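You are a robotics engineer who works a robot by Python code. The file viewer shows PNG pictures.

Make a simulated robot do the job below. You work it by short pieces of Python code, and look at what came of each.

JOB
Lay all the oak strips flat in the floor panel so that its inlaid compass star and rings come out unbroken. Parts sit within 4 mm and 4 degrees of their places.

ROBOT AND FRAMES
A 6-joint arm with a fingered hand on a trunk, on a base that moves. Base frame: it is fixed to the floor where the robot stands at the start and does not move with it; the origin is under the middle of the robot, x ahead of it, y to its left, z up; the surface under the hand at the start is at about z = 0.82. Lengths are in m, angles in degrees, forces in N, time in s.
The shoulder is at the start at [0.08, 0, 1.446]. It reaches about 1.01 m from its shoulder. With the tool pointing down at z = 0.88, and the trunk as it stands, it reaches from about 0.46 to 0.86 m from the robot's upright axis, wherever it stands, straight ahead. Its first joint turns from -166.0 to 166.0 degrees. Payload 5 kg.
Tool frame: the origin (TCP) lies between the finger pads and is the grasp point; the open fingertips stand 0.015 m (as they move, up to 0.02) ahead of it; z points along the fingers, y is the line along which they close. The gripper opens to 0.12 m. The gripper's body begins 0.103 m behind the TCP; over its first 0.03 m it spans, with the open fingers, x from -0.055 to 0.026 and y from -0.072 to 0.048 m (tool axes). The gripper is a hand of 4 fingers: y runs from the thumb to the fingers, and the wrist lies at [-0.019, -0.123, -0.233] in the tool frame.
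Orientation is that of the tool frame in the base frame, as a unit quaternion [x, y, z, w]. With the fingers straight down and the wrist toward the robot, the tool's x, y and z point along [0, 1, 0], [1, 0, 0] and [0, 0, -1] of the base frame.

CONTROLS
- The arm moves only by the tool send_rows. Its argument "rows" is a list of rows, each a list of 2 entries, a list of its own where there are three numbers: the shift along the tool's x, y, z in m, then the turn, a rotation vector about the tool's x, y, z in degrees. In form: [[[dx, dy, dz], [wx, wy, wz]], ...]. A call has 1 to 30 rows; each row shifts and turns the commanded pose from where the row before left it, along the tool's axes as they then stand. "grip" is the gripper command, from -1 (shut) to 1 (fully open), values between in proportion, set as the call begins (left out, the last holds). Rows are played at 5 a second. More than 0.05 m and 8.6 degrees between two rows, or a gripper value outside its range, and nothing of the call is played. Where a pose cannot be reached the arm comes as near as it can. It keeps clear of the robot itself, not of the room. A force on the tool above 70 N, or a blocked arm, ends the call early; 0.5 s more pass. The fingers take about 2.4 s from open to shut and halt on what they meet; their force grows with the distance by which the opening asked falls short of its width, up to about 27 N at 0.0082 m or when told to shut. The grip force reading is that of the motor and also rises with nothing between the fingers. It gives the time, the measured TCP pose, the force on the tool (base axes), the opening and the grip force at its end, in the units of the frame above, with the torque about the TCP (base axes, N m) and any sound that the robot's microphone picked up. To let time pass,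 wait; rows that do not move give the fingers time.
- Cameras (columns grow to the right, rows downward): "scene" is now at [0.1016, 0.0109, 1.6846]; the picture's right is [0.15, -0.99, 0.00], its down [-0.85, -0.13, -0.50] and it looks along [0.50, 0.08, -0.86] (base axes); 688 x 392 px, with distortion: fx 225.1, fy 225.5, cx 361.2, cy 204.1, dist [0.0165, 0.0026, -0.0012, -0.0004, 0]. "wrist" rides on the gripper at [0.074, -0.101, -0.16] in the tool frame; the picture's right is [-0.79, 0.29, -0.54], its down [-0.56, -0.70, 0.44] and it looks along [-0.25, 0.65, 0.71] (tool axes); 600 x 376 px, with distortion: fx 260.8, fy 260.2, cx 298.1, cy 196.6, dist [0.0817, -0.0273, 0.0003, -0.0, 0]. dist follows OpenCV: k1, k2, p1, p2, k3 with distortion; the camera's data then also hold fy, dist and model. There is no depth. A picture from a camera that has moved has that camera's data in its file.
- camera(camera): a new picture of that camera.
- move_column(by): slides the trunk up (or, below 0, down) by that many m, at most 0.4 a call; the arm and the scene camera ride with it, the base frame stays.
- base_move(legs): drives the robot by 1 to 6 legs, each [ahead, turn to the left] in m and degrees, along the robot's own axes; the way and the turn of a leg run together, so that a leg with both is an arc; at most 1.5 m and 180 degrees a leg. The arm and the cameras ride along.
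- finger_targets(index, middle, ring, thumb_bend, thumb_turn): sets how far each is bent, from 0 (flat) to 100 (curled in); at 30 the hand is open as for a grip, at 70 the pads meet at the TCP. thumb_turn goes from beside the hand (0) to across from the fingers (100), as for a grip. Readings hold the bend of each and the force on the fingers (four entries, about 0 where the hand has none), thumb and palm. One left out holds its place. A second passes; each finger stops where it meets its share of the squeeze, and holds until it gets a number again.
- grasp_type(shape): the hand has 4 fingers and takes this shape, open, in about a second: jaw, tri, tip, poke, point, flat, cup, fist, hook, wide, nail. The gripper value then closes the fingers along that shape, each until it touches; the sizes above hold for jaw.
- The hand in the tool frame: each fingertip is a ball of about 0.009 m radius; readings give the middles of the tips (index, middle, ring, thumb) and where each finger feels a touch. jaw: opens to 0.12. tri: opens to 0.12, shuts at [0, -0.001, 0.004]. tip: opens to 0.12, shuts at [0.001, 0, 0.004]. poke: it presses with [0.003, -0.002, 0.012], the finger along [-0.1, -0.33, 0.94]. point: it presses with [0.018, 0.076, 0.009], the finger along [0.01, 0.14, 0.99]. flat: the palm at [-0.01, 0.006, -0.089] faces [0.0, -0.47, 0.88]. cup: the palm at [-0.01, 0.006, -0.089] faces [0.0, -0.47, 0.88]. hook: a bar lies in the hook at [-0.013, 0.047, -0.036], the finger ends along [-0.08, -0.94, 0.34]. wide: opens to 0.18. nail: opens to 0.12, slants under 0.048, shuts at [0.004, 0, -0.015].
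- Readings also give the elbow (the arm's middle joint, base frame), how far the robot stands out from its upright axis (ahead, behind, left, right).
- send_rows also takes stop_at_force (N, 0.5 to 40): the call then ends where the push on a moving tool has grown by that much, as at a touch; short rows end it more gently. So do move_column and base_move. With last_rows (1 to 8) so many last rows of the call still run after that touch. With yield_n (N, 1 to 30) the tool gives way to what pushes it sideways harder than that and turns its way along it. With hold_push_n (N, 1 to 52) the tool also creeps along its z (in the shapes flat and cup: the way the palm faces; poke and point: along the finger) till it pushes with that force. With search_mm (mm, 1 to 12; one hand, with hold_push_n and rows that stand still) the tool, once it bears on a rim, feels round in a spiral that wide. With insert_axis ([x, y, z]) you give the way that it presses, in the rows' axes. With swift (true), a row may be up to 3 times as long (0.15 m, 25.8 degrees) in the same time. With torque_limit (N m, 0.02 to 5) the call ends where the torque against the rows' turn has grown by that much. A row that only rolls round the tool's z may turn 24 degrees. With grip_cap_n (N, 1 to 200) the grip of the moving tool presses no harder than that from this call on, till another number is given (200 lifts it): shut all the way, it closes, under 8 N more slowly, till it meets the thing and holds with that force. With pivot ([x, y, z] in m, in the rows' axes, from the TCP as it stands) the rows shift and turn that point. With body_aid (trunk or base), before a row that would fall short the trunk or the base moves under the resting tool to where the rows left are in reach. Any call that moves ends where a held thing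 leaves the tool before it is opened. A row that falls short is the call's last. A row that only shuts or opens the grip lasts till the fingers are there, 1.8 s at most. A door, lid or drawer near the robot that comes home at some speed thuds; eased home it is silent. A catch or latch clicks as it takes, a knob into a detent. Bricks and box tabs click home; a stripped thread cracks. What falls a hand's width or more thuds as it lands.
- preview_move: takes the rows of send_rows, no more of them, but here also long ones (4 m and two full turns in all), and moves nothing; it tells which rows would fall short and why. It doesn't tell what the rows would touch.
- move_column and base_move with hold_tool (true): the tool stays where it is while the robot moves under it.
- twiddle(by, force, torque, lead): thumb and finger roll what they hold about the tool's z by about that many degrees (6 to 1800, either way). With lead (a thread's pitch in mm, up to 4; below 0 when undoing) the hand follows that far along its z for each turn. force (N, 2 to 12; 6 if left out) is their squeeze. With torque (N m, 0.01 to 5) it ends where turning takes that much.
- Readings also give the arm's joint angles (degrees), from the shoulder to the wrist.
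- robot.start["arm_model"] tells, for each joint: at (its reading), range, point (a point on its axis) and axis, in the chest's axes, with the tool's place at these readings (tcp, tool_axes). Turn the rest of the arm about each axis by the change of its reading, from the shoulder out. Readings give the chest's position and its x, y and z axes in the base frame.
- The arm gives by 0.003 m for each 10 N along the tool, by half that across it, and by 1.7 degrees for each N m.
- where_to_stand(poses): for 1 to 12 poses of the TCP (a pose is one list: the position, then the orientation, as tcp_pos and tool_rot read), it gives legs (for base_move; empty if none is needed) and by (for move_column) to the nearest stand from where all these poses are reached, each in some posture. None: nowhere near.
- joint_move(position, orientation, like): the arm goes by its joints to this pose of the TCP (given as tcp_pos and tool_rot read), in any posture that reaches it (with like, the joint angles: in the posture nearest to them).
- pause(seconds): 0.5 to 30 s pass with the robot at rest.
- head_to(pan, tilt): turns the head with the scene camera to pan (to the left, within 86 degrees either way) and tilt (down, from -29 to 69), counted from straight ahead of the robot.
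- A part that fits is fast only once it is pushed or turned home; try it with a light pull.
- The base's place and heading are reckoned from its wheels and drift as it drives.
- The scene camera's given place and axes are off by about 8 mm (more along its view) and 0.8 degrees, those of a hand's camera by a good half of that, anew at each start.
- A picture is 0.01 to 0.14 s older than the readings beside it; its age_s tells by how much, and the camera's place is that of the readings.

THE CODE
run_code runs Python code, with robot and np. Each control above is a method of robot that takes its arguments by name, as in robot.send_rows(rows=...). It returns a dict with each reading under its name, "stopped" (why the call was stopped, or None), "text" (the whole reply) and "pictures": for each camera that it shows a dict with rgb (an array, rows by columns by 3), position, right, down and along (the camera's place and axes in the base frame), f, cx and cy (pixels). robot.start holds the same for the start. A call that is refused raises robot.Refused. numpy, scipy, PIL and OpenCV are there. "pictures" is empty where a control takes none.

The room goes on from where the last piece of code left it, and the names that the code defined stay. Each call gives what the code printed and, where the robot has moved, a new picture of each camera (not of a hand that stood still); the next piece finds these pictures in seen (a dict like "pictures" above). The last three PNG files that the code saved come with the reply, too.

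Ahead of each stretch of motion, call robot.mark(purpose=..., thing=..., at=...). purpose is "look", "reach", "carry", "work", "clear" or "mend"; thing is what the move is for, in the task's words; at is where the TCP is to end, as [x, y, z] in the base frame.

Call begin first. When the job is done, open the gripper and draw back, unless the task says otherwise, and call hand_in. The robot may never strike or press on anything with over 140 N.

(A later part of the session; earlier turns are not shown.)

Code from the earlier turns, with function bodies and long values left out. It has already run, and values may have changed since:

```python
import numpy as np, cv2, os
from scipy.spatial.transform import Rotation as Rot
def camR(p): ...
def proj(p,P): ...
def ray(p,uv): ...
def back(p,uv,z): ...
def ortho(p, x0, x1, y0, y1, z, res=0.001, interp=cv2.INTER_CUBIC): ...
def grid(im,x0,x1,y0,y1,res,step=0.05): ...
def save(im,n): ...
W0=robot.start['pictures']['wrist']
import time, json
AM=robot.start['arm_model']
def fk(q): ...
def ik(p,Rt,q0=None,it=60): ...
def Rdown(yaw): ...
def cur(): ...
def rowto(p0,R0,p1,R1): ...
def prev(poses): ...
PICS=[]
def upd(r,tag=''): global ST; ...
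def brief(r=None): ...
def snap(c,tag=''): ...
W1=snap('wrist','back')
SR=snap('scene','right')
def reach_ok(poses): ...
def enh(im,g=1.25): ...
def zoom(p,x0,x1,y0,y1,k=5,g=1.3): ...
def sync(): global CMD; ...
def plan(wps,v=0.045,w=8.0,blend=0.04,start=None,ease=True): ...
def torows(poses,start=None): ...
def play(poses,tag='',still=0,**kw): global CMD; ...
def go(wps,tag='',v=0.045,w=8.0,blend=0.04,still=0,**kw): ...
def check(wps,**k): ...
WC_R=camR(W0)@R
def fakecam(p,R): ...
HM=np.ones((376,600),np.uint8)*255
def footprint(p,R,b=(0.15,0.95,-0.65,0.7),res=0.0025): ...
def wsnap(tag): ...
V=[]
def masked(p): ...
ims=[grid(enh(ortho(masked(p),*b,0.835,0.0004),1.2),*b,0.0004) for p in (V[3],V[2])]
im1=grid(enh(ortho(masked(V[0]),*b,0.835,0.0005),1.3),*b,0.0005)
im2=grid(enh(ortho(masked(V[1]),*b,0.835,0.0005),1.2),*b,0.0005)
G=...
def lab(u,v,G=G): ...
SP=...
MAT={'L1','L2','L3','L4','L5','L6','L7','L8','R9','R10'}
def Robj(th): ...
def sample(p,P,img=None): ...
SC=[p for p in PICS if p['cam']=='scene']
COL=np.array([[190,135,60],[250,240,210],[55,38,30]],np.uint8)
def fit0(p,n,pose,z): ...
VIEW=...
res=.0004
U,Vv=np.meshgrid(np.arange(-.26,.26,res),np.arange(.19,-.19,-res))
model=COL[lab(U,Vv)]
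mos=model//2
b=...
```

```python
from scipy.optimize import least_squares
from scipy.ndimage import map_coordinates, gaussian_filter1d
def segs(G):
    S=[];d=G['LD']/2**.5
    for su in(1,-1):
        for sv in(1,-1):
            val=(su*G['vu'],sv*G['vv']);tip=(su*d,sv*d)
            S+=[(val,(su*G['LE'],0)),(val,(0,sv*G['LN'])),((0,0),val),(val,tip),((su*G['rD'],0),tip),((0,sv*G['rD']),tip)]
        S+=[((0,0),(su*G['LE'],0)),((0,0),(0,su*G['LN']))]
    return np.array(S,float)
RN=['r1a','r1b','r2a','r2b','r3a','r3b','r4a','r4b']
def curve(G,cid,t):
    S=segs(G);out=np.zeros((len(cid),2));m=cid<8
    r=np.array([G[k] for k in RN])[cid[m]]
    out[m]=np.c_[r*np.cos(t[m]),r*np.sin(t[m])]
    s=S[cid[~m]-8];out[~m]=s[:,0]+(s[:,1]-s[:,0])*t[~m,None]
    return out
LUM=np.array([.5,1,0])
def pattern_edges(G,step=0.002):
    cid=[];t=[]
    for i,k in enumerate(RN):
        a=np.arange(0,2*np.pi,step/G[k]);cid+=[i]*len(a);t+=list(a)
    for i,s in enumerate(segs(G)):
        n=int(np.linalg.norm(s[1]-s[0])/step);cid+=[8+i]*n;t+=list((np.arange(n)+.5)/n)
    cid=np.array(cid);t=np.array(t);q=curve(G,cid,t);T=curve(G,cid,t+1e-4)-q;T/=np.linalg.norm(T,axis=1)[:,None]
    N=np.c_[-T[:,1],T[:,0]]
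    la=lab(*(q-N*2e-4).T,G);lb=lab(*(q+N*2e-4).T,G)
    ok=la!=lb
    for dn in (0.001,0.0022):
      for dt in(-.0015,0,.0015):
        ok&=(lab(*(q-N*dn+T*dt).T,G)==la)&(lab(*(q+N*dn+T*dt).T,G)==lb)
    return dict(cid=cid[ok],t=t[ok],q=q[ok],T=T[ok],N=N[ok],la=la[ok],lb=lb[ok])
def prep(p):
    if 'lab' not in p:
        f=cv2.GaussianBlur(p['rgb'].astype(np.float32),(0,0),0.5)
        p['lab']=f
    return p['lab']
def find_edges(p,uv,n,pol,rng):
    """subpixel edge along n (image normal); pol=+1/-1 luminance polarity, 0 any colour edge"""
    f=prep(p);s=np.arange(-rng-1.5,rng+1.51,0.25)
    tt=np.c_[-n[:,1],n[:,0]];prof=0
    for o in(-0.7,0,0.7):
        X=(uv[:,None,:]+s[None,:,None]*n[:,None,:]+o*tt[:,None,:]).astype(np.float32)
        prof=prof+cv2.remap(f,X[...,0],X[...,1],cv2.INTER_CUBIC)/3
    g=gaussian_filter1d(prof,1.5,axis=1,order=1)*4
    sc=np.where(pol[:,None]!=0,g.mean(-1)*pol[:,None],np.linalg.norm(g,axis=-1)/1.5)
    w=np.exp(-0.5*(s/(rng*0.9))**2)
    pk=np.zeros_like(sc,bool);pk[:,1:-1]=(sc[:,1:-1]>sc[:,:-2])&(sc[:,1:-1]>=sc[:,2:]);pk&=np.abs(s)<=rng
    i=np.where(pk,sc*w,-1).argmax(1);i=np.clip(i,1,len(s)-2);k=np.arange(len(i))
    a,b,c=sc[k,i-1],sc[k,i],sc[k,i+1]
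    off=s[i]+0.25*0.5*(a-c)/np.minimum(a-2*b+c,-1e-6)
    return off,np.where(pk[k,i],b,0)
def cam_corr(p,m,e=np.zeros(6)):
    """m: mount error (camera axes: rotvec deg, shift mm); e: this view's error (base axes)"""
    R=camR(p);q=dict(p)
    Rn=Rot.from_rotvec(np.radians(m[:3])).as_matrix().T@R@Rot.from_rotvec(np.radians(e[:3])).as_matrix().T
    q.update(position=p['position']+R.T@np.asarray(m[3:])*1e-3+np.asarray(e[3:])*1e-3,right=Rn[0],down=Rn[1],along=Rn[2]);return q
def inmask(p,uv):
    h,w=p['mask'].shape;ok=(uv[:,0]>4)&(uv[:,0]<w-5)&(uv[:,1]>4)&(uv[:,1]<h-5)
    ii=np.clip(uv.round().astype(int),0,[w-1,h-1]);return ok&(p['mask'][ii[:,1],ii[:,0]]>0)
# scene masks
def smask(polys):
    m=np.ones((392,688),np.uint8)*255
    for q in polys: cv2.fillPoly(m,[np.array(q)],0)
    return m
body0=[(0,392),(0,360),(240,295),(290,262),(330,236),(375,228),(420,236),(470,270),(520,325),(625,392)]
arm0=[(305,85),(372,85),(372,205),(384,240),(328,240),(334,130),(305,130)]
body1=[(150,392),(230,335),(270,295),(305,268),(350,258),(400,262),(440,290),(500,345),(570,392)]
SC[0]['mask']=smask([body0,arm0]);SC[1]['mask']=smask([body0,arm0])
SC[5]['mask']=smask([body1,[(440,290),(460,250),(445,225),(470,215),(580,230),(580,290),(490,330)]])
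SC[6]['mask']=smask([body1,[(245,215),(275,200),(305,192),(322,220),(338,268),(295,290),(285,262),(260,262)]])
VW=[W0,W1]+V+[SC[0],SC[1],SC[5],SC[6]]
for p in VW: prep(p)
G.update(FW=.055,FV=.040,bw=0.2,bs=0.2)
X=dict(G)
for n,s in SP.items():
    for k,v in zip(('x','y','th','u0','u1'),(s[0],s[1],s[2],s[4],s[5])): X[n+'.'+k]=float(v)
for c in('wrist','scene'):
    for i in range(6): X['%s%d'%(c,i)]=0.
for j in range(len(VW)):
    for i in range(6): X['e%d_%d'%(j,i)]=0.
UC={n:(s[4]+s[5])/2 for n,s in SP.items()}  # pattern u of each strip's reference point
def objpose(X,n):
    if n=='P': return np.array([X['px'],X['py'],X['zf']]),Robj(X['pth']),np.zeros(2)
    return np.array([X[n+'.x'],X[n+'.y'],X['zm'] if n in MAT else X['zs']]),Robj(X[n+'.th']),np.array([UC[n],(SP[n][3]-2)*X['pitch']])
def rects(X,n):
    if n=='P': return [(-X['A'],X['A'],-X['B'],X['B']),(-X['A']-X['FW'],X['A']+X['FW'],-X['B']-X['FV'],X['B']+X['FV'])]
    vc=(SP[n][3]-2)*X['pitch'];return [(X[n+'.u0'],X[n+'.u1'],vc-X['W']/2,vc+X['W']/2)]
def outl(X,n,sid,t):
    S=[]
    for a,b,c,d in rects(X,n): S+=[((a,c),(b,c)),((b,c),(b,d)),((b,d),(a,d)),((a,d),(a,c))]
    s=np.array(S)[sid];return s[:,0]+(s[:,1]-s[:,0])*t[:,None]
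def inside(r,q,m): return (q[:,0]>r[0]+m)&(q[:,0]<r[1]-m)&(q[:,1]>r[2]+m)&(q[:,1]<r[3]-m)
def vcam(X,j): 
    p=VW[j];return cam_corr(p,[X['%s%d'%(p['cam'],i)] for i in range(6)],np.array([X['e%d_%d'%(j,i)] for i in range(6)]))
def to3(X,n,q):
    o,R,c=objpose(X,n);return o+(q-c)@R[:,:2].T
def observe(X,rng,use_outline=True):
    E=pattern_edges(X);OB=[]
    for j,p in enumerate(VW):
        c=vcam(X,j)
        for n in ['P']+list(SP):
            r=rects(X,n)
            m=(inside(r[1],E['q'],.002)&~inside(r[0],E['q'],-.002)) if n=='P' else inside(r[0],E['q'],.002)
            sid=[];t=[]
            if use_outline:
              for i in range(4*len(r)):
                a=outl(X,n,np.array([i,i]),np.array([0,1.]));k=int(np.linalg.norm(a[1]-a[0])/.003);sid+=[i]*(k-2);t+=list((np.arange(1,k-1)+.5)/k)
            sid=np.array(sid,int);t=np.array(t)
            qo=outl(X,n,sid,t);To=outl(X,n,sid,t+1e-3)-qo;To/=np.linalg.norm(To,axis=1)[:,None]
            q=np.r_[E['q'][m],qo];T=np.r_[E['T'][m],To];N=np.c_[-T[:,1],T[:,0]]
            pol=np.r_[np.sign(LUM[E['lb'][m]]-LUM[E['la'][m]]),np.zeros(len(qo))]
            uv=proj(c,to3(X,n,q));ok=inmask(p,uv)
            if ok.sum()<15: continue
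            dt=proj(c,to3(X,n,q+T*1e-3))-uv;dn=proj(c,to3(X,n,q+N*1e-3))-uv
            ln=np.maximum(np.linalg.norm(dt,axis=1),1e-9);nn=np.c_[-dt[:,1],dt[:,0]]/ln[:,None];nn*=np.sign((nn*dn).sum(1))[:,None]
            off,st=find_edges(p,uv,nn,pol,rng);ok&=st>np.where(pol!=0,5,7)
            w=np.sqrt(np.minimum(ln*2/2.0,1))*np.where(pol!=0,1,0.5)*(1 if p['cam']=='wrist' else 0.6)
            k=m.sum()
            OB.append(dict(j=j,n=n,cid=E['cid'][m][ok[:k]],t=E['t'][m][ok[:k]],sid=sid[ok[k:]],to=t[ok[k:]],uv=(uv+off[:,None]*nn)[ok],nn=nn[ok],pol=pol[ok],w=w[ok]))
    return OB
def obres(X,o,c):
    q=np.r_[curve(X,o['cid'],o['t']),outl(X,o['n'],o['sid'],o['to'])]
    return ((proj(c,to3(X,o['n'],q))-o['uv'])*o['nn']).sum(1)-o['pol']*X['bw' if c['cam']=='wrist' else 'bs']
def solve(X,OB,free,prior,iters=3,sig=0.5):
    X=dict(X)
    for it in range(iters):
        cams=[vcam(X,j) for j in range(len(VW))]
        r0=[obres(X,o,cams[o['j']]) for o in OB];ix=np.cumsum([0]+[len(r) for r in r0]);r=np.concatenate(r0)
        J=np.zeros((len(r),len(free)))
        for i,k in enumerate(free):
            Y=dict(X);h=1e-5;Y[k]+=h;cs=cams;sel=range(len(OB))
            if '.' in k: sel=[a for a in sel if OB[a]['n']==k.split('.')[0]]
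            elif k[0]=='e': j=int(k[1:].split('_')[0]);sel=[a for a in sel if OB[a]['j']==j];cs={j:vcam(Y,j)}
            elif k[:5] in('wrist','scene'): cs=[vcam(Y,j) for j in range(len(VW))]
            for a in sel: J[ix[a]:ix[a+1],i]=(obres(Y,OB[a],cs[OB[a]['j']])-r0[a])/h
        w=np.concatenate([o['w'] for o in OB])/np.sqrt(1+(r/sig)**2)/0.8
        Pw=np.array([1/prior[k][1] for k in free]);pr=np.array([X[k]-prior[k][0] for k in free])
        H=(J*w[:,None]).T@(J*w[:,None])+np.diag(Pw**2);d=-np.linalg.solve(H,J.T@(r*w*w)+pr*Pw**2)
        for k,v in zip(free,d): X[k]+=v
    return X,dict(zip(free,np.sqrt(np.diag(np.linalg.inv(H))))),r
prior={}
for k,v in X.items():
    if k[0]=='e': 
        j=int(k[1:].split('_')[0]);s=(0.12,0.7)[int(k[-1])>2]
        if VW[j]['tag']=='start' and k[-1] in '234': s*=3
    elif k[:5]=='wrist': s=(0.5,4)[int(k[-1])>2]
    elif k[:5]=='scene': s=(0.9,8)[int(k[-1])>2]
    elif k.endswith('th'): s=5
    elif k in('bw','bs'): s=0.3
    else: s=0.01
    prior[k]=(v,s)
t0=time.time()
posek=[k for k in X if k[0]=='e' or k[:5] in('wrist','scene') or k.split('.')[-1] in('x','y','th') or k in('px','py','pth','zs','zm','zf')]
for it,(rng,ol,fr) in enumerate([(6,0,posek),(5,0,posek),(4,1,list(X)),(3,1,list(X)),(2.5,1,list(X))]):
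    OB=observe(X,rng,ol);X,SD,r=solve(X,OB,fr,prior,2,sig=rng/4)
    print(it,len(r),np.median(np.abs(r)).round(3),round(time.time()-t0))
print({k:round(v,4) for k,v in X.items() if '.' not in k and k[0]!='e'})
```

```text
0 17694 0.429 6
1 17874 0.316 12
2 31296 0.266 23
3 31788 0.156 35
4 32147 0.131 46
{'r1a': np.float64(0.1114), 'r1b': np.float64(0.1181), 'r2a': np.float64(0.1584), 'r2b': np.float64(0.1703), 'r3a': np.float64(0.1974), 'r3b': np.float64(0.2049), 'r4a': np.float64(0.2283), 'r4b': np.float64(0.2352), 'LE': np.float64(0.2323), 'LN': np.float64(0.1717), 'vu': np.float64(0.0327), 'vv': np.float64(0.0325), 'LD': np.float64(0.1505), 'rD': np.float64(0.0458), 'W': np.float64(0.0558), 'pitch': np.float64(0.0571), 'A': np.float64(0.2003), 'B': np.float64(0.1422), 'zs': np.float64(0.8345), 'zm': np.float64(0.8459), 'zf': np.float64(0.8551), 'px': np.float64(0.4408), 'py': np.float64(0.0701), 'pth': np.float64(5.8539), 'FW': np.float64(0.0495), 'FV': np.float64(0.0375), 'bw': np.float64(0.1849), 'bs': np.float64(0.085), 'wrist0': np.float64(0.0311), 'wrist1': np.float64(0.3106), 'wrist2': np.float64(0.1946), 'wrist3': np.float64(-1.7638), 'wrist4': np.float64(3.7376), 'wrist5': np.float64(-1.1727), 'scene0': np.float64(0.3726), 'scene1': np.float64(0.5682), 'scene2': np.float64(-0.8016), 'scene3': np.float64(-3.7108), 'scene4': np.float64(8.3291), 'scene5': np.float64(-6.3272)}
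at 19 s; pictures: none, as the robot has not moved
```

```python
for k in X:
    if k in RN+['LE','LN','LD','rD','zs','zm','zf']: prior[k]=(X[k],0.01)
for it in range(4):
    OB=observe(X,2.5 if it<2 else 2,1);X,SD,r=solve(X,OB,list(X),prior,2,sig=.4)
print(len(r),np.median(np.abs(r)).round(3))
def showX(X):
    print(' '.join('%s=%.4f(%.4f)'%(k,v,SD.get(k,0)) for k,v in X.items() if '.' not in k and k[0]!='e'))
    for n in SP: print(n,'x %.4f y %.4f th %.1f u0 %.1f u1 %.1f len %.1f'%(X[n+'.x'],X[n+'.y'],X[n+'.th'],X[n+'.u0']*1e3,X[n+'.u1']*1e3,(X[n+'.u1']-X[n+'.u0'])*1e3))
    for j in range(len(VW)): print(VW[j]['cam'],VW[j]['tag'],np.round([X['e%d_%d'%(j,i)] for i in range(6)],2))
showX(X)
def mosaic(X):
    res=.0004
    U,Vv=np.meshgrid(np.arange(-.26,.26,res),np.arange(.19,-.19,-res))
    mos=COL[lab(U,Vv,X)]//2;q=np.c_[U.ravel(),Vv.ravel()]
    for n in SP:
        j=[i for i,p in enumerate(VW) if p is VIEW[n]][0]
        m=inside(rects(X,n)[0],q,-0.0000).reshape(U.shape)
        mos[m]=enh(sample(vcam(X,j),to3(X,n,q).reshape(*U.shape,3)),1.15)[m]
    return mos
save(mosaic(X),'a.png')
```

```text
32231 0.124
r1a=0.1114(0.0002) r1b=0.1181(0.0002) r2a=0.1584(0.0003) r2b=0.1703(0.0003) r3a=0.1974(0.0003) r3b=0.2049(0.0003) r4a=0.2282(0.0004) r4b=0.2352(0.0004) LE=0.2321(0.0010) LN=0.1717(0.0009) vu=0.0327(0.0001) vv=0.0326(0.0002) LD=0.1506(0.0011) rD=0.0458(0.0003) W=0.0560(0.0002) pitch=0.0570(0.0001) A=0.2003(0.0004) B=0.1426(0.0003) zs=0.8353(0.0031) zm=0.8468(0.0031) zf=0.8561(0.0031) px=0.4408(0.0006) py=0.0701(0.0006) pth=5.8681(0.0891) FW=0.0494(0.0003) FV=0.0371(0.0002) bw=0.1857(0.0216) bs=0.0844(0.0278) wrist0=0.0301(0.0743) wrist1=0.2868(0.0832) wrist2=0.1852(0.0838) wrist3=-1.1325(1.7094) wrist4=3.2663(1.4480) wrist5=-1.8758(2.2029) scene0=0.3595(0.1209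) scene1=0.5544(0.1210) scene2=-0.8068(0.1064) scene3=-3.4970(1.8803) scene4=7.6845(2.4401) scene5=-7.1641(2.8025)
R6 x 0.6893 y -0.2433 th 193.9 u0 -198.6 u1 -75.8 len 122.9
R1 x 0.8637 y -0.0524 th 203.5 u0 -71.0 u1 0.0 len 71.0
L1 x 0.2452 y 0.5098 th 6.0 u0 2.4 u1 110.4 len 108.0
R5 x 0.8196 y -0.4214 th 183.8 u0 110.4 u1 200.4 len 89.9
L5 x 0.4123 y 0.5464 th 5.9 u0 -199.3 u1 -131.9 len 67.3
L4 x 0.3421 y 0.3972 th 5.6 u0 -131.8 u1 -16.3 len 115.5
L6 x 0.4262 y 0.4126 th 185.9 u0 -15.9 u1 111.8 len 127.7
L3 x 0.3281 y 0.5335 th 5.7 u0 119.2 u1 200.0 len 80.8
L8 x 0.5844 y 0.4978 th 4.8 u0 -201.0 u1 -96.5 len 104.5
C x 0.7526 y 0.5387 th 143.2 u0 -95.3 u1 42.6 len 137.9
L7 x 0.5142 y 0.3880 th 6.0 u0 44.5 u1 104.0 len 59.5
L2 x 0.2584 y 0.3794 th 5.8 u0 104.7 u1 200.1 len 95.4
R3 x 0.7626 y -0.1173 th -100.8 u0 -198.9 u1 -113.6 len 85.3
R8 x 0.4712 y -0.5270 th 128.4 u0 -113.4 u1 -51.1 len 62.3
R10 x 0.3264 y -0.2883 th 185.8 u0 -49.3 u1 87.5 len 136.8
R2 x 0.8892 y -0.2403 th 194.9 u0 95.5 u1 199.7 len 104.2
R4 x 0.7861 y -0.2828 th -2.5 u0 -200.0 u1 -82.8 len 117.2
F1 x 0.7418 y 0.2869 th -71.4 u0 -81.3 u1 15.7 len 97.0
R9 x 0.4074 y -0.2444 th 5.9 u0 16.2 u1 87.5 len 71.3
R7 x 0.5922 y -0.4905 th 90.9 u0 81.3 u1 200.5 len 119.2
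wrist start [-0.02 -0.02 -0.08  0.21  1.46  0.16]
wrist back [-0.08 -0.02  0.02  0.04 -0.45  0.27]
wrist survey0 [ 0.18 -0.01  0.   -0.02  0.65 -0.48]
wrist survey1 [ 0.01 -0.02 -0.02 -0.15  0.    0.1 ]
wrist survey2 [ 0.07 -0.03 -0.04  0.58 -0.23 -0.39]
wrist survey3 [-0.03 -0.07  0.03 -0.22  0.43  0.32]
scene start [-0.01 -0.02  0.    0.02 -0.17  0.05]
scene back [-0.01 -0.01  0.    0.01 -0.02  0.03]
scene survey1 [-0.    0.01 -0.   -0.05  0.01  0.01]
scene survey3 [ 0.01  0.01  0.   -0.03  0.06 -0.07]
at 19 s; pictures: a.png
```

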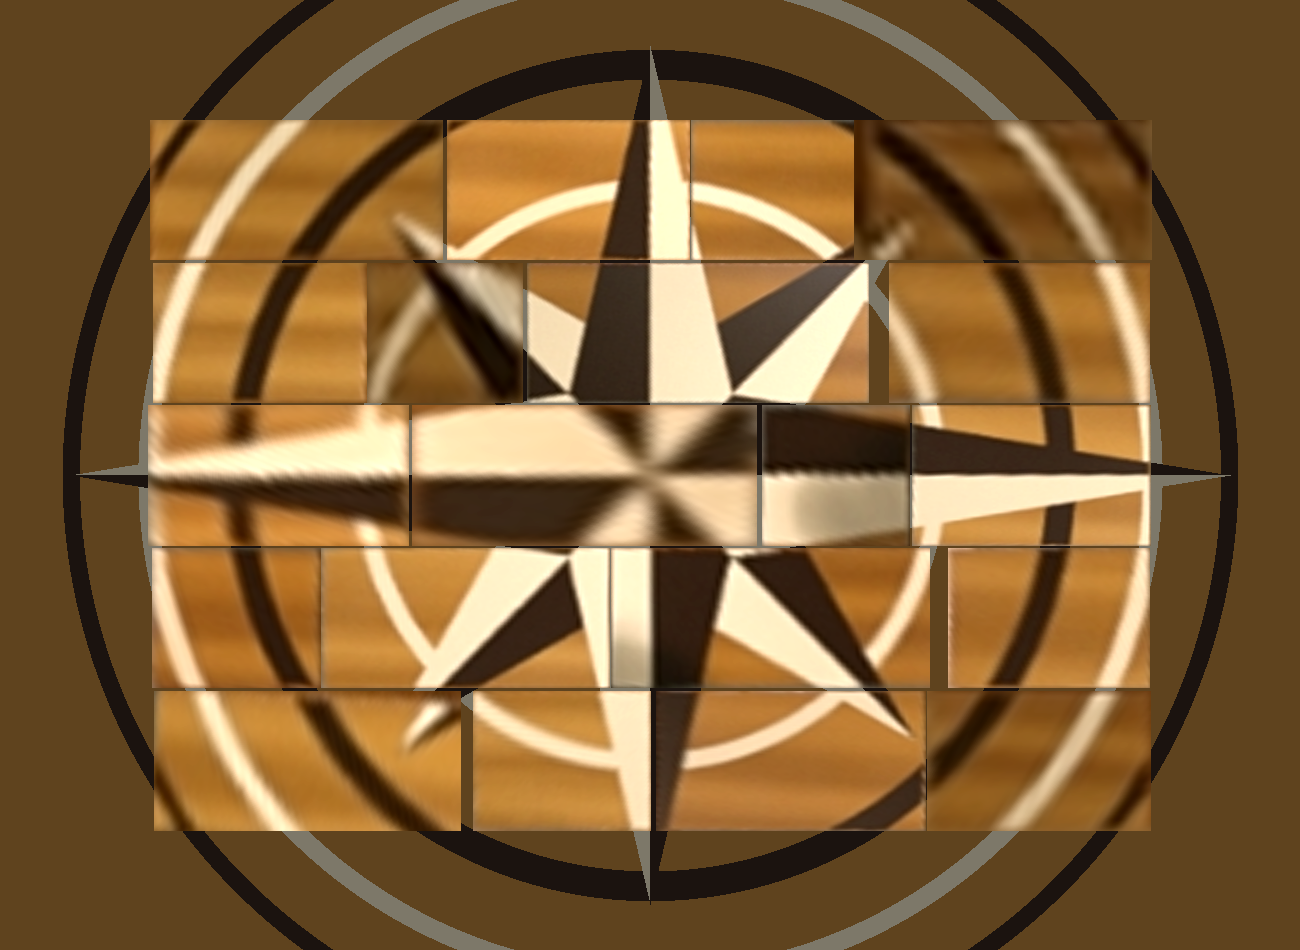

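```python
X.update({'L3.u0':.1125,'R2.u0':.0885,'R6.u1':-.072,'R7.u0':.088})
for k in X:
    if k.endswith('u0') or k.endswith('u1'): prior[k]=(X[k],0.003)
for it in range(3):
    OB=observe(X,2,1);X,SD,r=solve(X,OB,list(X),prior,2,sig=.4)
showX(X)
TH=.015;LG=.006
def wire(n,X,ledge=True):
    a,b,c,d=rects(X,n)[0];L=[]
    prof=[(c,0),(d,0),(d,-TH/2),(d+LG,-TH/2),(d+LG,-TH),(c+LG,-TH),(c+LG,-TH/2),(c,-TH/2)]
    for i in range(8):
        (v0,w0),(v1,w1)=prof[i],prof[(i+1)%8]
        L+=[((a,v0,w0),(a,v1,w1)),((b,v0,w0),(b,v1,w1)),((a,v0,w0),(b,v0,w0))]
    L=np.array(L);P=to3(X,n,L.reshape(-1,3)[:,:2]);P[:,2]+=L.reshape(-1,3)[:,2];return P.reshape(-1,2,3)
def overlay(c,Ls,box=None,k=6,g=1.4,size=None,col=(0,255,255),draw=True):
    uv=proj(c,Ls[:,0,None,:]+(Ls[:,1]-Ls[:,0])[:,None,:]*np.linspace(0,1,6)[None,:,None])
    if box is None:
        m=(uv.reshape(-1,2).min(0)+uv.reshape(-1,2).max(0))/2;h=(uv.reshape(-1,2).max(0)-uv.reshape(-1,2).min(0)).max()/2+5
    else: m=np.array(box[:2]);h=box[2]
    size=size or 400;k=size/(2*h)
    M=np.array([[k,0,size/2-k*m[0]],[0,k,size/2-k*m[1]]])
    im=enh(cv2.warpAffine(c['rgb'],M,(size,size),flags=cv2.INTER_CUBIC),g)
    if draw:
      im2=im.copy()
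      for l in uv: cv2.polylines(im2,[((l@M[:,:2].T+M[:,2])*16).astype(np.int32)],False,col,1,cv2.LINE_AA,4)
      im=cv2.addWeighted(im,.45,im2,.55,0)
    return im
def tile(ims,nc):
    ims=list(ims)
    while len(ims)%nc: ims.append(ims[0]*0)
    return np.vstack([np.hstack(ims[i:i+nc]) for i in range(0,len(ims),nc)])
items=[('L1',5),('L6',5),('R10',3),('R1',2),('L2',4),('R3',3)]
save(tile([overlay(vcam(X,j),wire(n,X),size=520) for n,j in items],3),'a.png')
items=[('C',4),('L7',5),('L7',4),('L8',4),('R9',2),('R9',3),('F1',4),('R4',2)]
save(tile([overlay(vcam(X,j),wire(n,X),size=420,draw=False,g=1.7) for n,j in items],4),'b.png')
```

```text
r1a=0.1114(0.0002) r1b=0.1181(0.0002) r2a=0.1584(0.0002) r2b=0.1703(0.0003) r3a=0.1974(0.0003) r3b=0.2049(0.0003) r4a=0.2282(0.0003) r4b=0.2352(0.0003) LE=0.2320(0.0010) LN=0.1716(0.0009) vu=0.0327(0.0001) vv=0.0326(0.0002) LD=0.1507(0.0011) rD=0.0457(0.0003) W=0.0560(0.0002) pitch=0.0570(0.0001) A=0.2003(0.0004) B=0.1429(0.0003) zs=0.8352(0.0031) zm=0.8468(0.0031) zf=0.8561(0.0030) px=0.4407(0.0006) py=0.0701(0.0006) pth=5.8693(0.0887) FW=0.0494(0.0003) FV=0.0369(0.0002) bw=0.1864(0.0215) bs=0.0853(0.0278) wrist0=0.0314(0.0742) wrist1=0.2855(0.0827) wrist2=0.1817(0.0835) wrist3=-1.1478(1.7087) wrist4=3.2963(1.4469) wrist5=-1.9185(2.2025) scene0=0.3602(0.1205) scene1=0.5531(0.1204) scene2=-0.8095(0.1060) scene3=-3.4697(1.8704) scene4=7.7446(2.4355) scene5=-7.1938(2.7840)
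R6 x 0.6890 y -0.2437 th 193.7 u0 -198.3 u1 -71.8 len 126.6
R1 x 0.8637 y -0.0524 th 203.5 u0 -70.9 u1 0.0 len 70.9
L1 x 0.2451 y 0.5097 th 6.0 u0 2.4 u1 110.4 len 108.0
R5 x 0.8196 y -0.4214 th 183.8 u0 110.5 u1 200.4 len 89.9
L5 x 0.4122 y 0.5464 th 5.9 u0 -199.3 u1 -131.9 len 67.3
L4 x 0.3420 y 0.3972 th 5.6 u0 -131.8 u1 -16.3 len 115.5
L6 x 0.4261 y 0.4126 th 185.9 u0 -15.9 u1 111.7 len 127.6
L3 x 0.3281 y 0.5335 th 5.7 u0 113.0 u1 200.0 len 86.9
L8 x 0.5843 y 0.4978 th 4.8 u0 -201.1 u1 -96.6 len 104.5
C x 0.7526 y 0.5387 th 143.2 u0 -95.3 u1 42.7 len 138.0
L7 x 0.5141 y 0.3881 th 6.1 u0 44.6 u1 104.0 len 59.4
L2 x 0.2583 y 0.3793 th 5.8 u0 104.8 u1 200.1 len 95.4
R3 x 0.7626 y -0.1173 th -100.8 u0 -198.9 u1 -113.6 len 85.3
R8 x 0.4712 y -0.5270 th 128.4 u0 -113.5 u1 -51.2 len 62.3
R10 x 0.3264 y -0.2883 th 185.8 u0 -49.3 u1 87.5 len 136.8
R2 x 0.8894 y -0.2402 th 194.7 u0 88.8 u1 199.7 len 110.8
R4 x 0.7861 y -0.2828 th -2.5 u0 -200.0 u1 -82.8 len 117.2
F1 x 0.7417 y 0.2869 th -71.4 u0 -81.3 u1 15.7 len 97.0
R9 x 0.4073 y -0.2444 th 5.9 u0 16.3 u1 87.6 len 71.3
R7 x 0.5923 y -0.4907 th 90.9 u0 88.2 u1 200.5 len 112.3
wrist start [-0.02 -0.02 -0.08  0.22  1.44  0.16]
wrist back [-0.08 -0.02  0.03  0.04 -0.46  0.25]
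wrist survey0 [ 0.18 -0.01  0.   -0.    0.67 -0.46]
wrist survey1 [ 0.01 -0.02 -0.02 -0.17 -0.01  0.11]
wrist survey2 [ 0.07 -0.02 -0.04  0.59 -0.22 -0.38]
wrist survey3 [-0.03 -0.06  0.03 -0.22  0.44  0.3 ]
scene start [-0.01 -0.02  0.    0.02 -0.17  0.05]
scene back [-0.01 -0.01  0.    0.01 -0.02  0.02]
scene survey1 [-0.    0.01 -0.   -0.05  0.01  0.01]
scene survey3 [ 0.01  0.01  0.   -0.03  0.06 -0.07]
at 19 s; pictures: a.png, b.png
```

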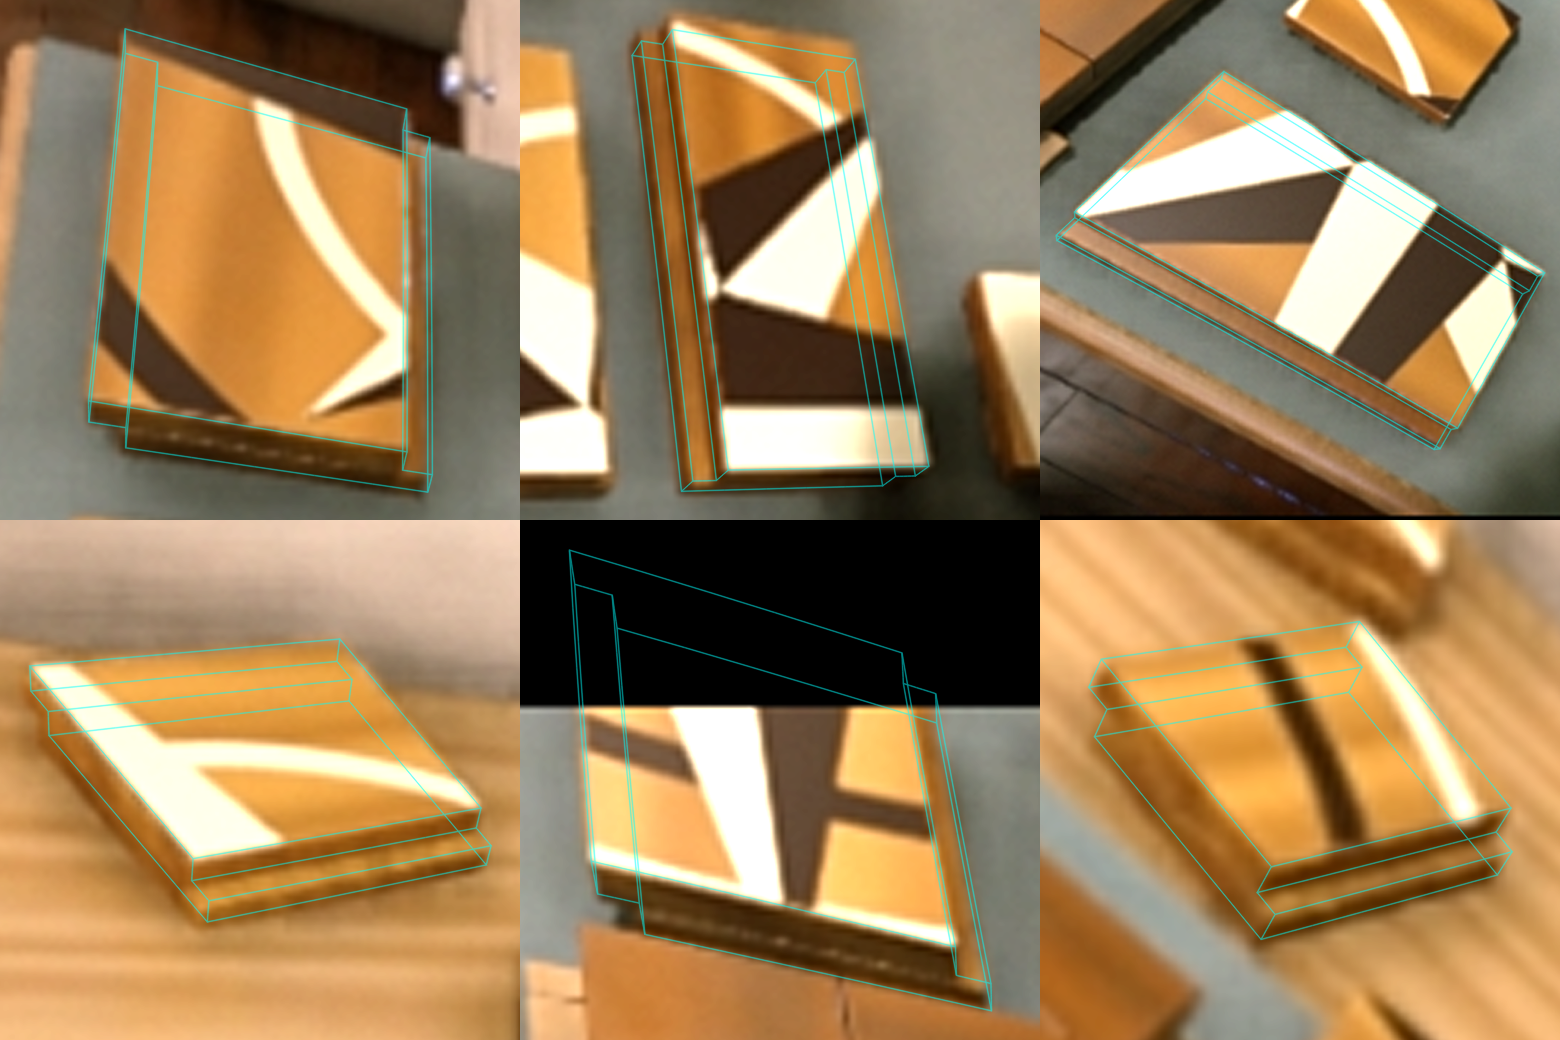

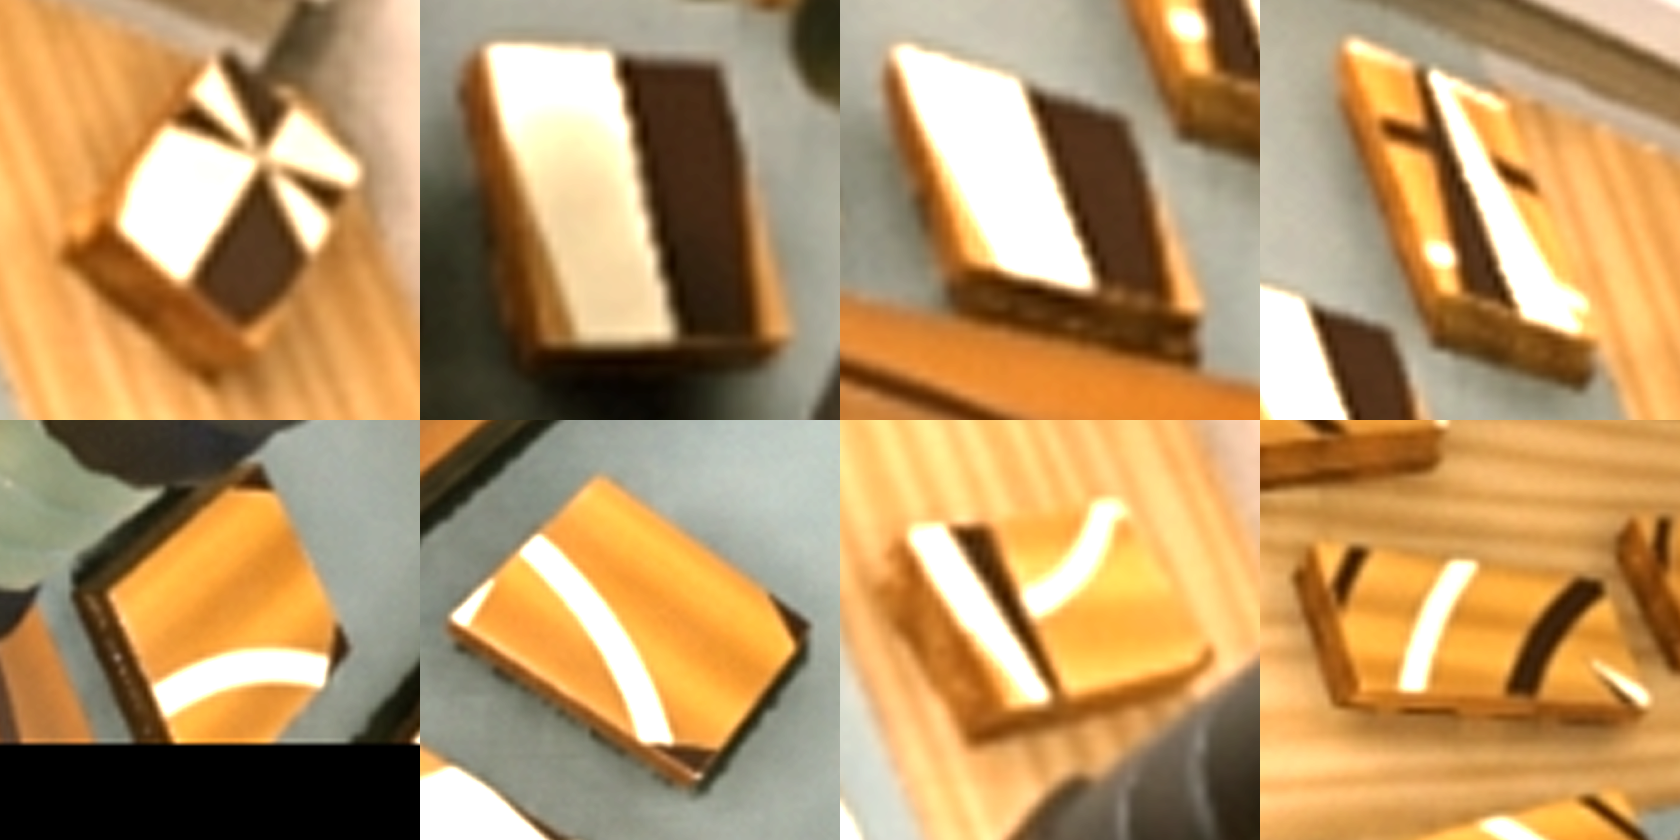

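```python
MW=np.array([X['wrist%d'%i] for i in range(6)]);MS=np.array([X['scene%d'%i] for i in range(6)])
def cc(p): return cam_corr(p,MW if p['cam']=='wrist' else MS)
def tri(obs):
    A=np.zeros((3,3));b=np.zeros(3)
    for p,uv in obs:
        c=cc(p);d=ray(c,[uv])[0];d/=np.linalg.norm(d);M=np.eye(3)-np.outer(d,d);A+=M;b+=M@c['position']
    P=np.linalg.solve(A,b);return P,[np.round(proj(cc(p),P)-uv,1).tolist() for p,uv in obs]
PC=np.array([X['px'],X['py'],X['zf']]);PR=Robj(X['pth'])
def toP(P): return np.round((np.asarray(P)-PC)@PR,4)
P,e=tri([(SC[5],(476,137)),(V[0],(376,42)),(SR,(124,185))]);print('corner',P,toP(P),e)
P,e=tri([(V[3],(222.5,87)),(SC[5],(210,246))]);print('dresser front corner',P,toP(P),e)
P,e=tri([(V[2],(319,29)),(SC[5],(227,173))]);print('dresser back corner',P,toP(P),e)
for j,uvs in((2,[(5,61),(80,70),(170,81),(326,97)]),(0,[(5,77),(100,132),(200,190)])):
    print('table far edge',toP(back(vcam(X,j),uvs,0.82)).tolist())
for n in SP:
    o,R,c=objpose(X,n);print(n,toP(o)[:2],round(X[n+'.th']-X['pth'],1),end=' | ')
b=(0.6,1.0,-0.6,0.3)
save(np.vstack([grid(enh(ortho(c,*b,0.82,0.0008),1.4),*b,0.0008) for c in (vcam(X,2),vcam(X,8))]),'a.png')
```

```text
corner [ 0.96344341 -0.56779089  0.98940591] [0.688  0.4548 0.1333] [[1.1, 0.3], [-0.5, 2.0], [-2.9, 0.4]]
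dresser front corner [0.36377322 0.49775653 0.96576664] [-0.4333 -0.0328  0.1096] [[20.2, -3.5], [0.9, 7.4]]
dresser back corner [0.82516163 0.65396911 0.8586755 ] [-0.5415  0.4421  0.0025] [[0.5, 0.1], [-0.2, 0.3]]
table far edge [[0.0511, 0.4471, -0.0361], [0.1218, 0.4459, -0.0361], [0.24, 0.4453, -0.0361], [0.6585, 0.448, -0.0361]]
table far edge [[-0.4243, 0.4602, -0.0361], [-0.2961, 0.4523, -0.0361], [-0.126, 0.4412, -0.0361]]
R6 [0.3375 0.215 ] 187.8 | R1 [0.1651 0.4082] 197.6 | L1 [-0.4573 -0.1496] 0.1 | R5 [0.5277 0.3267] 177.9 | L5 [-0.4767  0.0204] 0.0 | L4 [-0.3355 -0.0647] -0.2 | L6 [-0.3422  0.0205] 180.0 | L3 [-0.4725 -0.0647] -0.2 | L8 [-0.4108  0.1866] -1.1 | C [-0.4343  0.3581] 137.3 | L7 [-0.3088  0.1055] 0.2 | L2 [-0.3263 -0.1498] -0.0 | R3 [0.2193 0.3011] -106.7 | R8 [ 0.597  -0.0307] 122.5 | R10 [ 0.3449 -0.1504] 179.9 | R2 [0.3545 0.4146] 188.9 | R4 [0.3864 0.3075] -8.3 | F1 [-0.1849  0.3216] -77.3 | R9 [ 0.3094 -0.0654] 0.0 | R7 [0.5734 0.0934] 85.0 |
at 19 s; pictures: a.png
```

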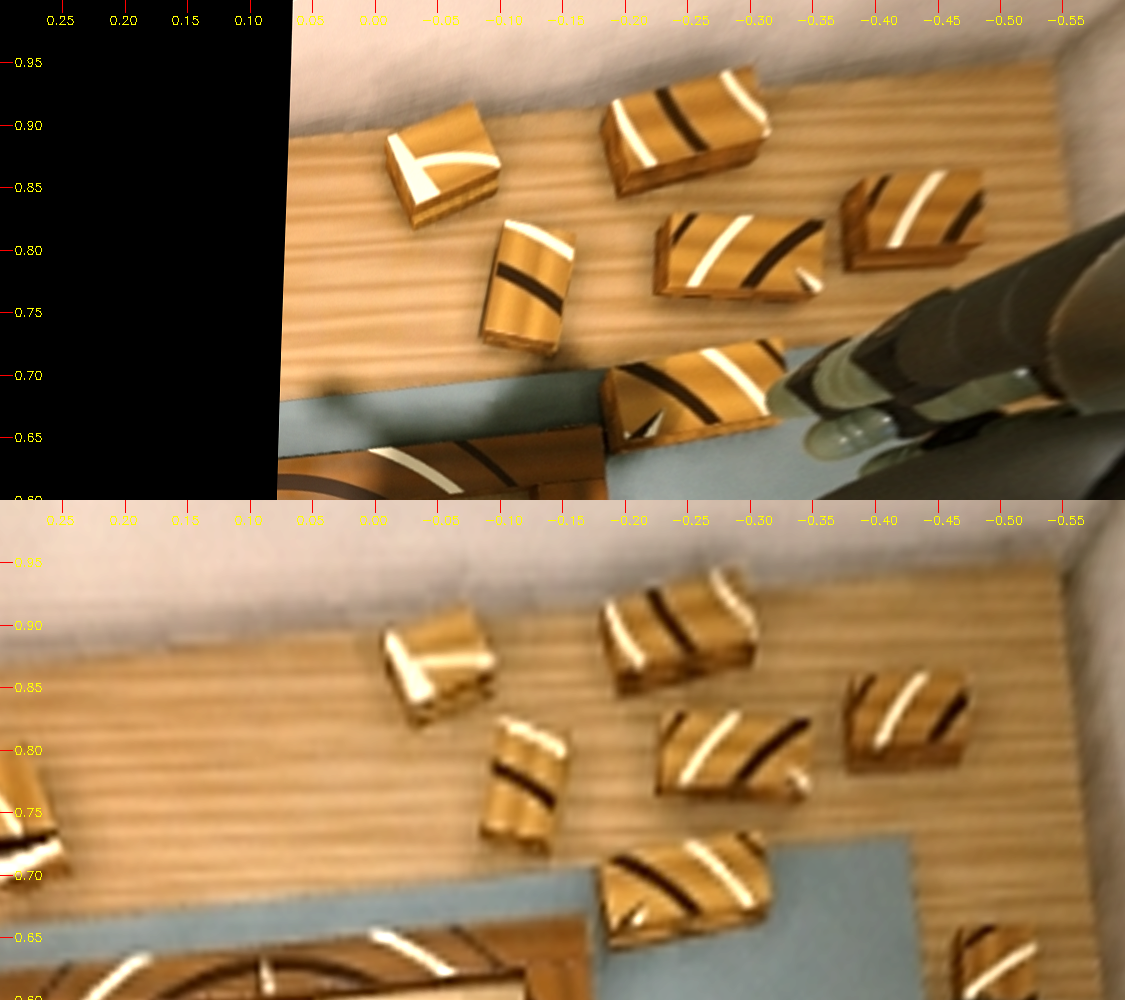

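```python
# closed-form IK (spherical wrist) for planning
pt=np.array(AM['point']);ax=np.array(AM['axis'])
print('shoulder',pt[1],'wrist',pt[5], 'axis5 miss',np.linalg.norm(np.cross(pt[5]-pt[4],ax[4])),'axis7 miss',np.linalg.norm(np.cross(pt[5]-pt[6],ax[6])))
wt=np.array(AM['tool_axes'])@(pt[5]-np.array(AM['tcp']));print('wrist in tool',wt,'axis7 in tool',np.array(AM['tool_axes'])@ax[6])
def track(poses,q0=None):
    q=q0;out=[]
    for p,R in poses:
        q,e,pts=ik(np.array(p),R,q,25);out.append((q,e,pts))
    return out
t0=time.time()
yaws=list(range(0,181,15))
for ch in (1.56,1.446,1.36):
    print('chest',ch,' (distance from the shoulder: largest +yaw, -yaw reached continuously, and all reachable)')
    for d in np.arange(0.2,0.86,0.05):
        q0,e,_=ik(np.array([0.08+d,0,0.87-ch]),Rdown(0),None,60);s=''
        for sg in(1,-1):
            q=q0.copy();t=''
            for y in yaws:
                q,e,pts=ik(np.array([0.08+d,0,0.855-ch]),Rdown(sg*y),q,25);t+='#' if e<1e-3 else '.'
            s=t[::-1]+'|'+s if sg<0 else t
        print('%.2f'%d,s)
print(time.time()-t0)
```

```text
shoulder [ 0.0799 -0.0001  0.0001] wrist [ 0.5773  0.1224 -0.1213] axis5 miss 4.196816650747996e-05 axis7 miss 2.8782135084166695e-05
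wrist in tool [-0.01942884 -0.12288061 -0.23291619] axis7 in tool [-8.0100000e-05  6.0182018e-01  7.9866023e-01]
chest 1.56  (distance from the shoulder: largest +yaw, -yaw reached continuously, and all reachable)
0.20 ....#########|#########....
0.25 ....#########|#########....
0.30 ....#########|##########...
0.35 ...##########|##########...
0.40 .############|############.
0.45 .############|############.
0.50 ...##########|########.....
0.55 .....########|#######......
0.60 .......######|#####........
0.65 ........#####|###..........
0.70 ...........##|#............
0.75 .............|.............
0.80 .............|.............
0.85 .............|.............
chest 1.446  (distance from the shoulder: largest +yaw, -yaw reached continuously, and all reachable)
0.20 .......######|######.......
0.25 .......######|######.......
0.30 .......######|#######......
0.35 ......#######|#######......
0.40 ......#######|#######......
0.45 ......#######|########.....
0.50 .....########|#########....
0.55 ..###########|##########...
0.60 ....#########|########.....
0.65 ......#######|######.......
0.70 .......######|####.........
0.75 .........####|###..........
0.80 .............|.............
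0.85 .............|.............
chest 1.36  (distance from the shoulder: largest +yaw, -yaw reached continuously, and all reachable)
0.20 ........##...|..###........
0.25 ........#####|#####........
0.30 ........#####|#####........
0.35 ........#####|#####........
0.40 .......######|######.......
0.45 .......######|######.......
0.50 .......######|#######......
0.55 ......#######|########.....
0.60 ..#..########|#########....
0.65 .....########|#######......
0.70 ......#######|######.......
0.75 ........#####|####.........
0.80 ..........###|##...........
0.85 .............|.............
19.046868801116943
at 19 s; pictures: none, as the robot has not moved
```

```python
G=dict((k,float(v)) for k,v in X.items() if '.' not in k and k[0]!='e');G['A']=.2005;G['B']=.143
CUT=[[-.2,-.0714,.0012,.1105,.2],[-.2,-.1319,-.0161,.1124,.2],[-.2,-.0959,.0438,.1044,.2],[-.2,-.1135,-.0500,.0881,.2],[-.2,-.0820,.0160,.0879,.2]]
ROWS=[['R6','R1','L1','R5'],['L5','L4','L6','L3'],['L8','C','L7','L2'],['R3','R8','R10','R2'],['R4','F1','R9','R7']]
CEN={};LEN={};ROW={}
for i,rw in enumerate(ROWS):
    for k,n in enumerate(rw): CEN[n]=np.array([(CUT[i][k]+CUT[i][k+1])/2,(i-2)*.057]);LEN[n]=CUT[i][k+1]-CUT[i][k]-.001;ROW[n]=i
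CEN['P']=np.zeros(2);WD=.056
EP=pattern_edges(G,0.0015)
def model_edges(n):
    if n=='P': rs=[(-G['A'],G['A'],-G['B'],G['B']),(-G['A']-G['FW'],G['A']+G['FW'],-G['B']-G['FV'],G['B']+G['FV'])];m=inside(rs[1],EP['q'],.002)&~inside(rs[0],EP['q'],-.002)
    else: c=CEN[n];rs=[(c[0]-LEN[n]/2,c[0]+LEN[n]/2,c[1]-WD/2,c[1]+WD/2)];m=inside(rs[0],EP['q'],.0015)
    q=[EP['q'][m]];T=[EP['T'][m]];la=[EP['la'][m].astype(int)];lb=[EP['lb'][m].astype(int)]
    for ir,(a,b,c,d) in enumerate(rs):
        for p0,p1 in(((a,c),(b,c)),((b,c),(b,d)),((b,d),(a,d)),((a,d),(a,c))):
            p0,p1=np.array(p0),np.array(p1)
            if n=='P' and ir==0:p0,p1=p1,p0
            L=np.linalg.norm(p1-p0);t=(p1-p0)/L;s=np.arange(.002,L-.002,.0015);qq=p0+s[:,None]*t;N=np.array([-t[1],t[0]])
            l=lab(*(qq+N*.0005).T,G);ok=np.ones(len(s),bool)
            for dt in(-.0015,.0015):ok&=lab(*(qq+N*.0015+t*dt).T,G)==l
            q.append(qq[ok]);T.append(np.tile(t,(ok.sum(),1)));la.append(-np.ones(ok.sum(),int));lb.append(l[ok].astype(int))
    q=np.vstack(q)-CEN[n];T=np.vstack(T);z=np.zeros((len(q),1))
    return dict(q=np.c_[q,z],T=np.c_[T,z],N=np.c_[-T[:,1],T[:,0],z],la=np.concatenate(la),lb=np.concatenate(lb))
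ME={n:model_edges(n) for n in list(SP)+['P']}
def classify(c):
    r,g,b=c[...,0],c[...,1],c[...,2];l=(r+g+b)/3
    return np.stack([(r>1.45*b+4)&(r>1.12*g)&(r>45),(l>105)&(r>g*0.98)&(r>b*1.05)&(b>0.5*r),(l<115)&(r>=g)&(r>b*.98)],-1)
def obs_obj(c,n,pose,rng,occl=None):
    E=ME[n];o,R=pose;P=o+E['q']@R.T;uv=proj(c,P);ok=inmask(c,uv)
    if occl is not None: ok&=~occl(P)
    if ok.sum()<5: return None
    P=P[ok];uv=uv[ok];E={k:v[ok] for k,v in E.items()}
    dt=proj(c,P+E['T']@R.T*1e-3)-uv;dn=proj(c,P+E['N']@R.T*1e-3)-uv
    ln=np.maximum(np.linalg.norm(dt,axis=1),1e-9);nn=np.c_[-dt[:,1],dt[:,0]]/ln[:,None];nn*=np.sign((nn*dn).sum(1))[:,None]
    pol=np.where(E['la']>=0,np.sign(LUM[E['lb']]-LUM[E['la']]),np.where(E['lb']==1,1,0))
    off,st=find_edges(c,uv,nn,pol,rng);e=uv+off[:,None]*nn;f=prep(c)
    def col(s): X_=(e+s*nn).astype(np.float32);return cv2.remap(f,X_[:,:1],X_[:,1:],cv2.INTER_LINEAR)[:,0]
    k=np.arange(len(e));ok=(st>np.where(pol!=0,5,6))&classify(col(1.8))[k,E['lb']]&((E['la']<0)|classify(col(-1.8))[k,E['la']])
    w=np.sqrt(np.minimum(ln*.75,1))*np.where(E['la']>=0,1,0.5)*(1 if c['cam']=='wrist' else .6)
    return dict(c=c,q=E['q'][ok],uv=e[ok],nn=nn[ok],pol=pol[ok],w=w[ok],n=n,tot=len(e))
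def ores(o,pose,c=None):
    c=c or o['c'];return ((proj(c,pose[0]+o['q']@pose[1].T)-o['uv'])*o['nn']).sum(1)-o['pol']*(G['bw'] if c['cam']=='wrist' else G['bs'])
def dpose(pose,d):  # d: mm along own axes, degrees about own axes
    return pose[0]+pose[1]@np.asarray(d[:3])*1e-3,pose[1]@Rot.from_rotvec(np.radians(d[3:])).as_matrix()
def fit(cams,n,pose,sd=(10,10,.3,.1,.1,5),rngs=(6,4,2.5,2,2),parts=None,occl=None,verbose=True):
    """fit one rigid pose; parts: {name:(offset,R)} riding with it"""
    d=np.zeros(6);sd=np.array(sd,float);parts=parts or {n:(np.zeros(3),np.eye(3))}
    def pp(d,m): o,R=dpose(pose,d);return o+R@parts[m][0],R@parts[m][1]
    for rng in rngs:
        O=[o for c in cams for m in parts for o in [obs_obj(c,m,pp(d,m),rng,occl)] if o is not None and len(o['q'])]
        if not O: print(n,'not seen');return pose,None
        F=lambda d:np.concatenate([ores(o,pp(d,o['n'])) for o in O]);w0=np.concatenate([o['w'] for o in O])
        for it in range(3):
            r=F(d);J=np.stack([(F(d+np.eye(6)[i]*1e-3)-r)/1e-3 for i in range(6)],1)
            w=w0/np.sqrt(1+(r/(rng/5))**2)/0.8;H=(J*w[:,None]).T@(J*w[:,None])+np.diag(1/sd**2)
            d=d-np.linalg.solve(H,J.T@(r*w*w)+d/sd**2)
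    r=F(d);info=dict(d=d,sd=np.sqrt(np.diag(np.linalg.inv(H))),n=int((np.abs(r)<.7).sum()),tot=sum(o['tot'] for o in O),med=np.median(np.abs(r)),O=O)
    if verbose: print(n,'d',np.round(d,2),'sd',np.round(info['sd'],2),'pts %d/%d med %.2f'%(info['n'],info['tot'],info['med']))
    return dpose(pose,d),info
np.set_printoptions(suppress=True,linewidth=160,precision=4)
PAN=(PC.copy(),PR.copy());OBJ={}
CAMS=[vcam(X,j) for j in range(len(VW))]
for n in SP:
    o,R,c=objpose(X,n);pose=(o+R[:,:2]@(CEN[n]-c),R)
    if n=='R6':
        b=fit0(CAMS[3],n,(.68,-.24,193),.847);o=np.array([b[1],b[2],.847]);R=Robj(b[3]);pose=(o+R[:,:2]@(CEN[n]-c),R)
    p6,_=fit(CAMS,n,pose,sd=(10,10,10,10,10,5))
    OBJ[n]=pose if n!='R6' else p6
print(OBJ['R6'],toP(OBJ['R6'][0]))
```

```text
R6 d [-0.67 -0.64  0.01  0.47 -0.04  2.07] sd [0.38 0.52 0.49 0.65 0.41 0.57] pts 2125/2806 med 0.15
R1 d [ 0.03  0.12  0.09  0.18  0.11 -0.27] sd [0.52 0.78 0.8  0.83 0.88 0.93] pts 1076/1364 med 0.18
L1 d [ 0.24 -0.01  0.22 -0.1  -0.02  0.01] sd [1.22 0.15 1.47 0.68 0.45 0.28] pts 1668/1900 med 0.13
R5 d [ 0.48  0.27  0.29 -0.22  0.14  0.14] sd [1.16 0.78 0.74 0.96 0.59 0.83] pts 1648/2193 med 0.14
L5 d [ 0.58 -0.57  0.49  0.31 -0.09 -0.04] sd [1.54 1.11 1.69 1.67 0.92 1.17] pts 1255/1360 med 0.10
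L4 d [-0.01 -0.02 -0.01  0.1  -0.03 -0.03] sd [0.22 0.15 0.26 0.53 0.23 0.26] pts 2250/2370 med 0.08
L6 d [-0.08  0.04  0.11  0.3   0.04  0.1 ] sd [0.28 0.24 0.31 0.61 0.22 0.33] pts 2022/2475 med 0.10
L3 d [ 0.52 -0.07  0.57  0.11  0.04 -0.02] sd [1.66 0.71 1.84 1.29 0.79 1.1 ] pts 1210/1480 med 0.11
L8 d [-0.54  0.24 -0.25  0.14 -0.54 -0.4 ] sd [1.15 0.91 0.89 0.88 0.6  0.74] pts 1561/2076 med 0.12
C d [ 0.26 -0.03 -0.03 -0.36  0.26 -0.07] sd [2.29 0.44 1.23 1.44 0.77 0.57] pts 1796/2285 med 0.11
L7 d [ 0.46 -0.18  0.2  -0.11 -0.52 -0.39] sd [1.13 1.09 1.34 0.97 1.22 1.18] pts 744/1041 med 0.10
L2 d [ 0.01 -0.   -0.09  0.03 -0.09 -0.01] sd [0.2  0.07 0.31 0.47 0.32 0.14] pts 1903/2115 med 0.11
R3 d [-0.16  0.29 -0.32 -0.09  0.01 -0.04] sd [0.47 0.36 0.49 0.74 0.38 0.66] pts 1764/2295 med 0.13
R8 d [-0.36 -0.17 -0.08 -0.16  0.75  0.41] sd [0.55 5.28 6.15 3.84 4.45 1.61] pts 571/863 med 0.10
R10 d [ 0.02  0.08  0.18  0.2  -0.1   0.03] sd [0.1  0.17 0.52 0.9  0.51 0.16] pts 953/1137 med 0.12
R2 d [-0.24 -0.01 -0.21  0.2  -0.13  0.26] sd [0.78 0.8  0.75 0.77 0.39 0.87] pts 1867/2713 med 0.12
R4 d [-0.1  -0.14 -0.03 -0.09 -0.13  0.04] sd [0.34 0.36 0.23 0.63 0.28 0.28] pts 2580/3415 med 0.13
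F1 d [-0.05  0.03 -0.25 -0.26 -0.16  0.02] sd [0.21 0.12 0.5  0.96 0.51 0.26] pts 1708/2259 med 0.12
R9 d [ 0.02  0.01 -0.09 -0.05  0.03  0.03] sd [0.25 0.15 0.31 0.88 0.71 0.33] pts 950/1050 med 0.12
R7 d [ 0.17 -0.23 -0.32 -0.43 -0.44  0.13] sd [4.42 4.37 7.27 5.18 3.46 1.51] pts 1069/1415 med 0.11
(array([ 0.6766, -0.2403,  0.847 ]), array([[-0.1749, -0.9846,  0.0082],
       [ 0.9846, -0.1749,  0.0006],
       [ 0.0008,  0.0082,  1.    ]])) [ 0.3329  0.2029 -0.0091]
at 19 s; pictures: none, as the robot has not moved
```

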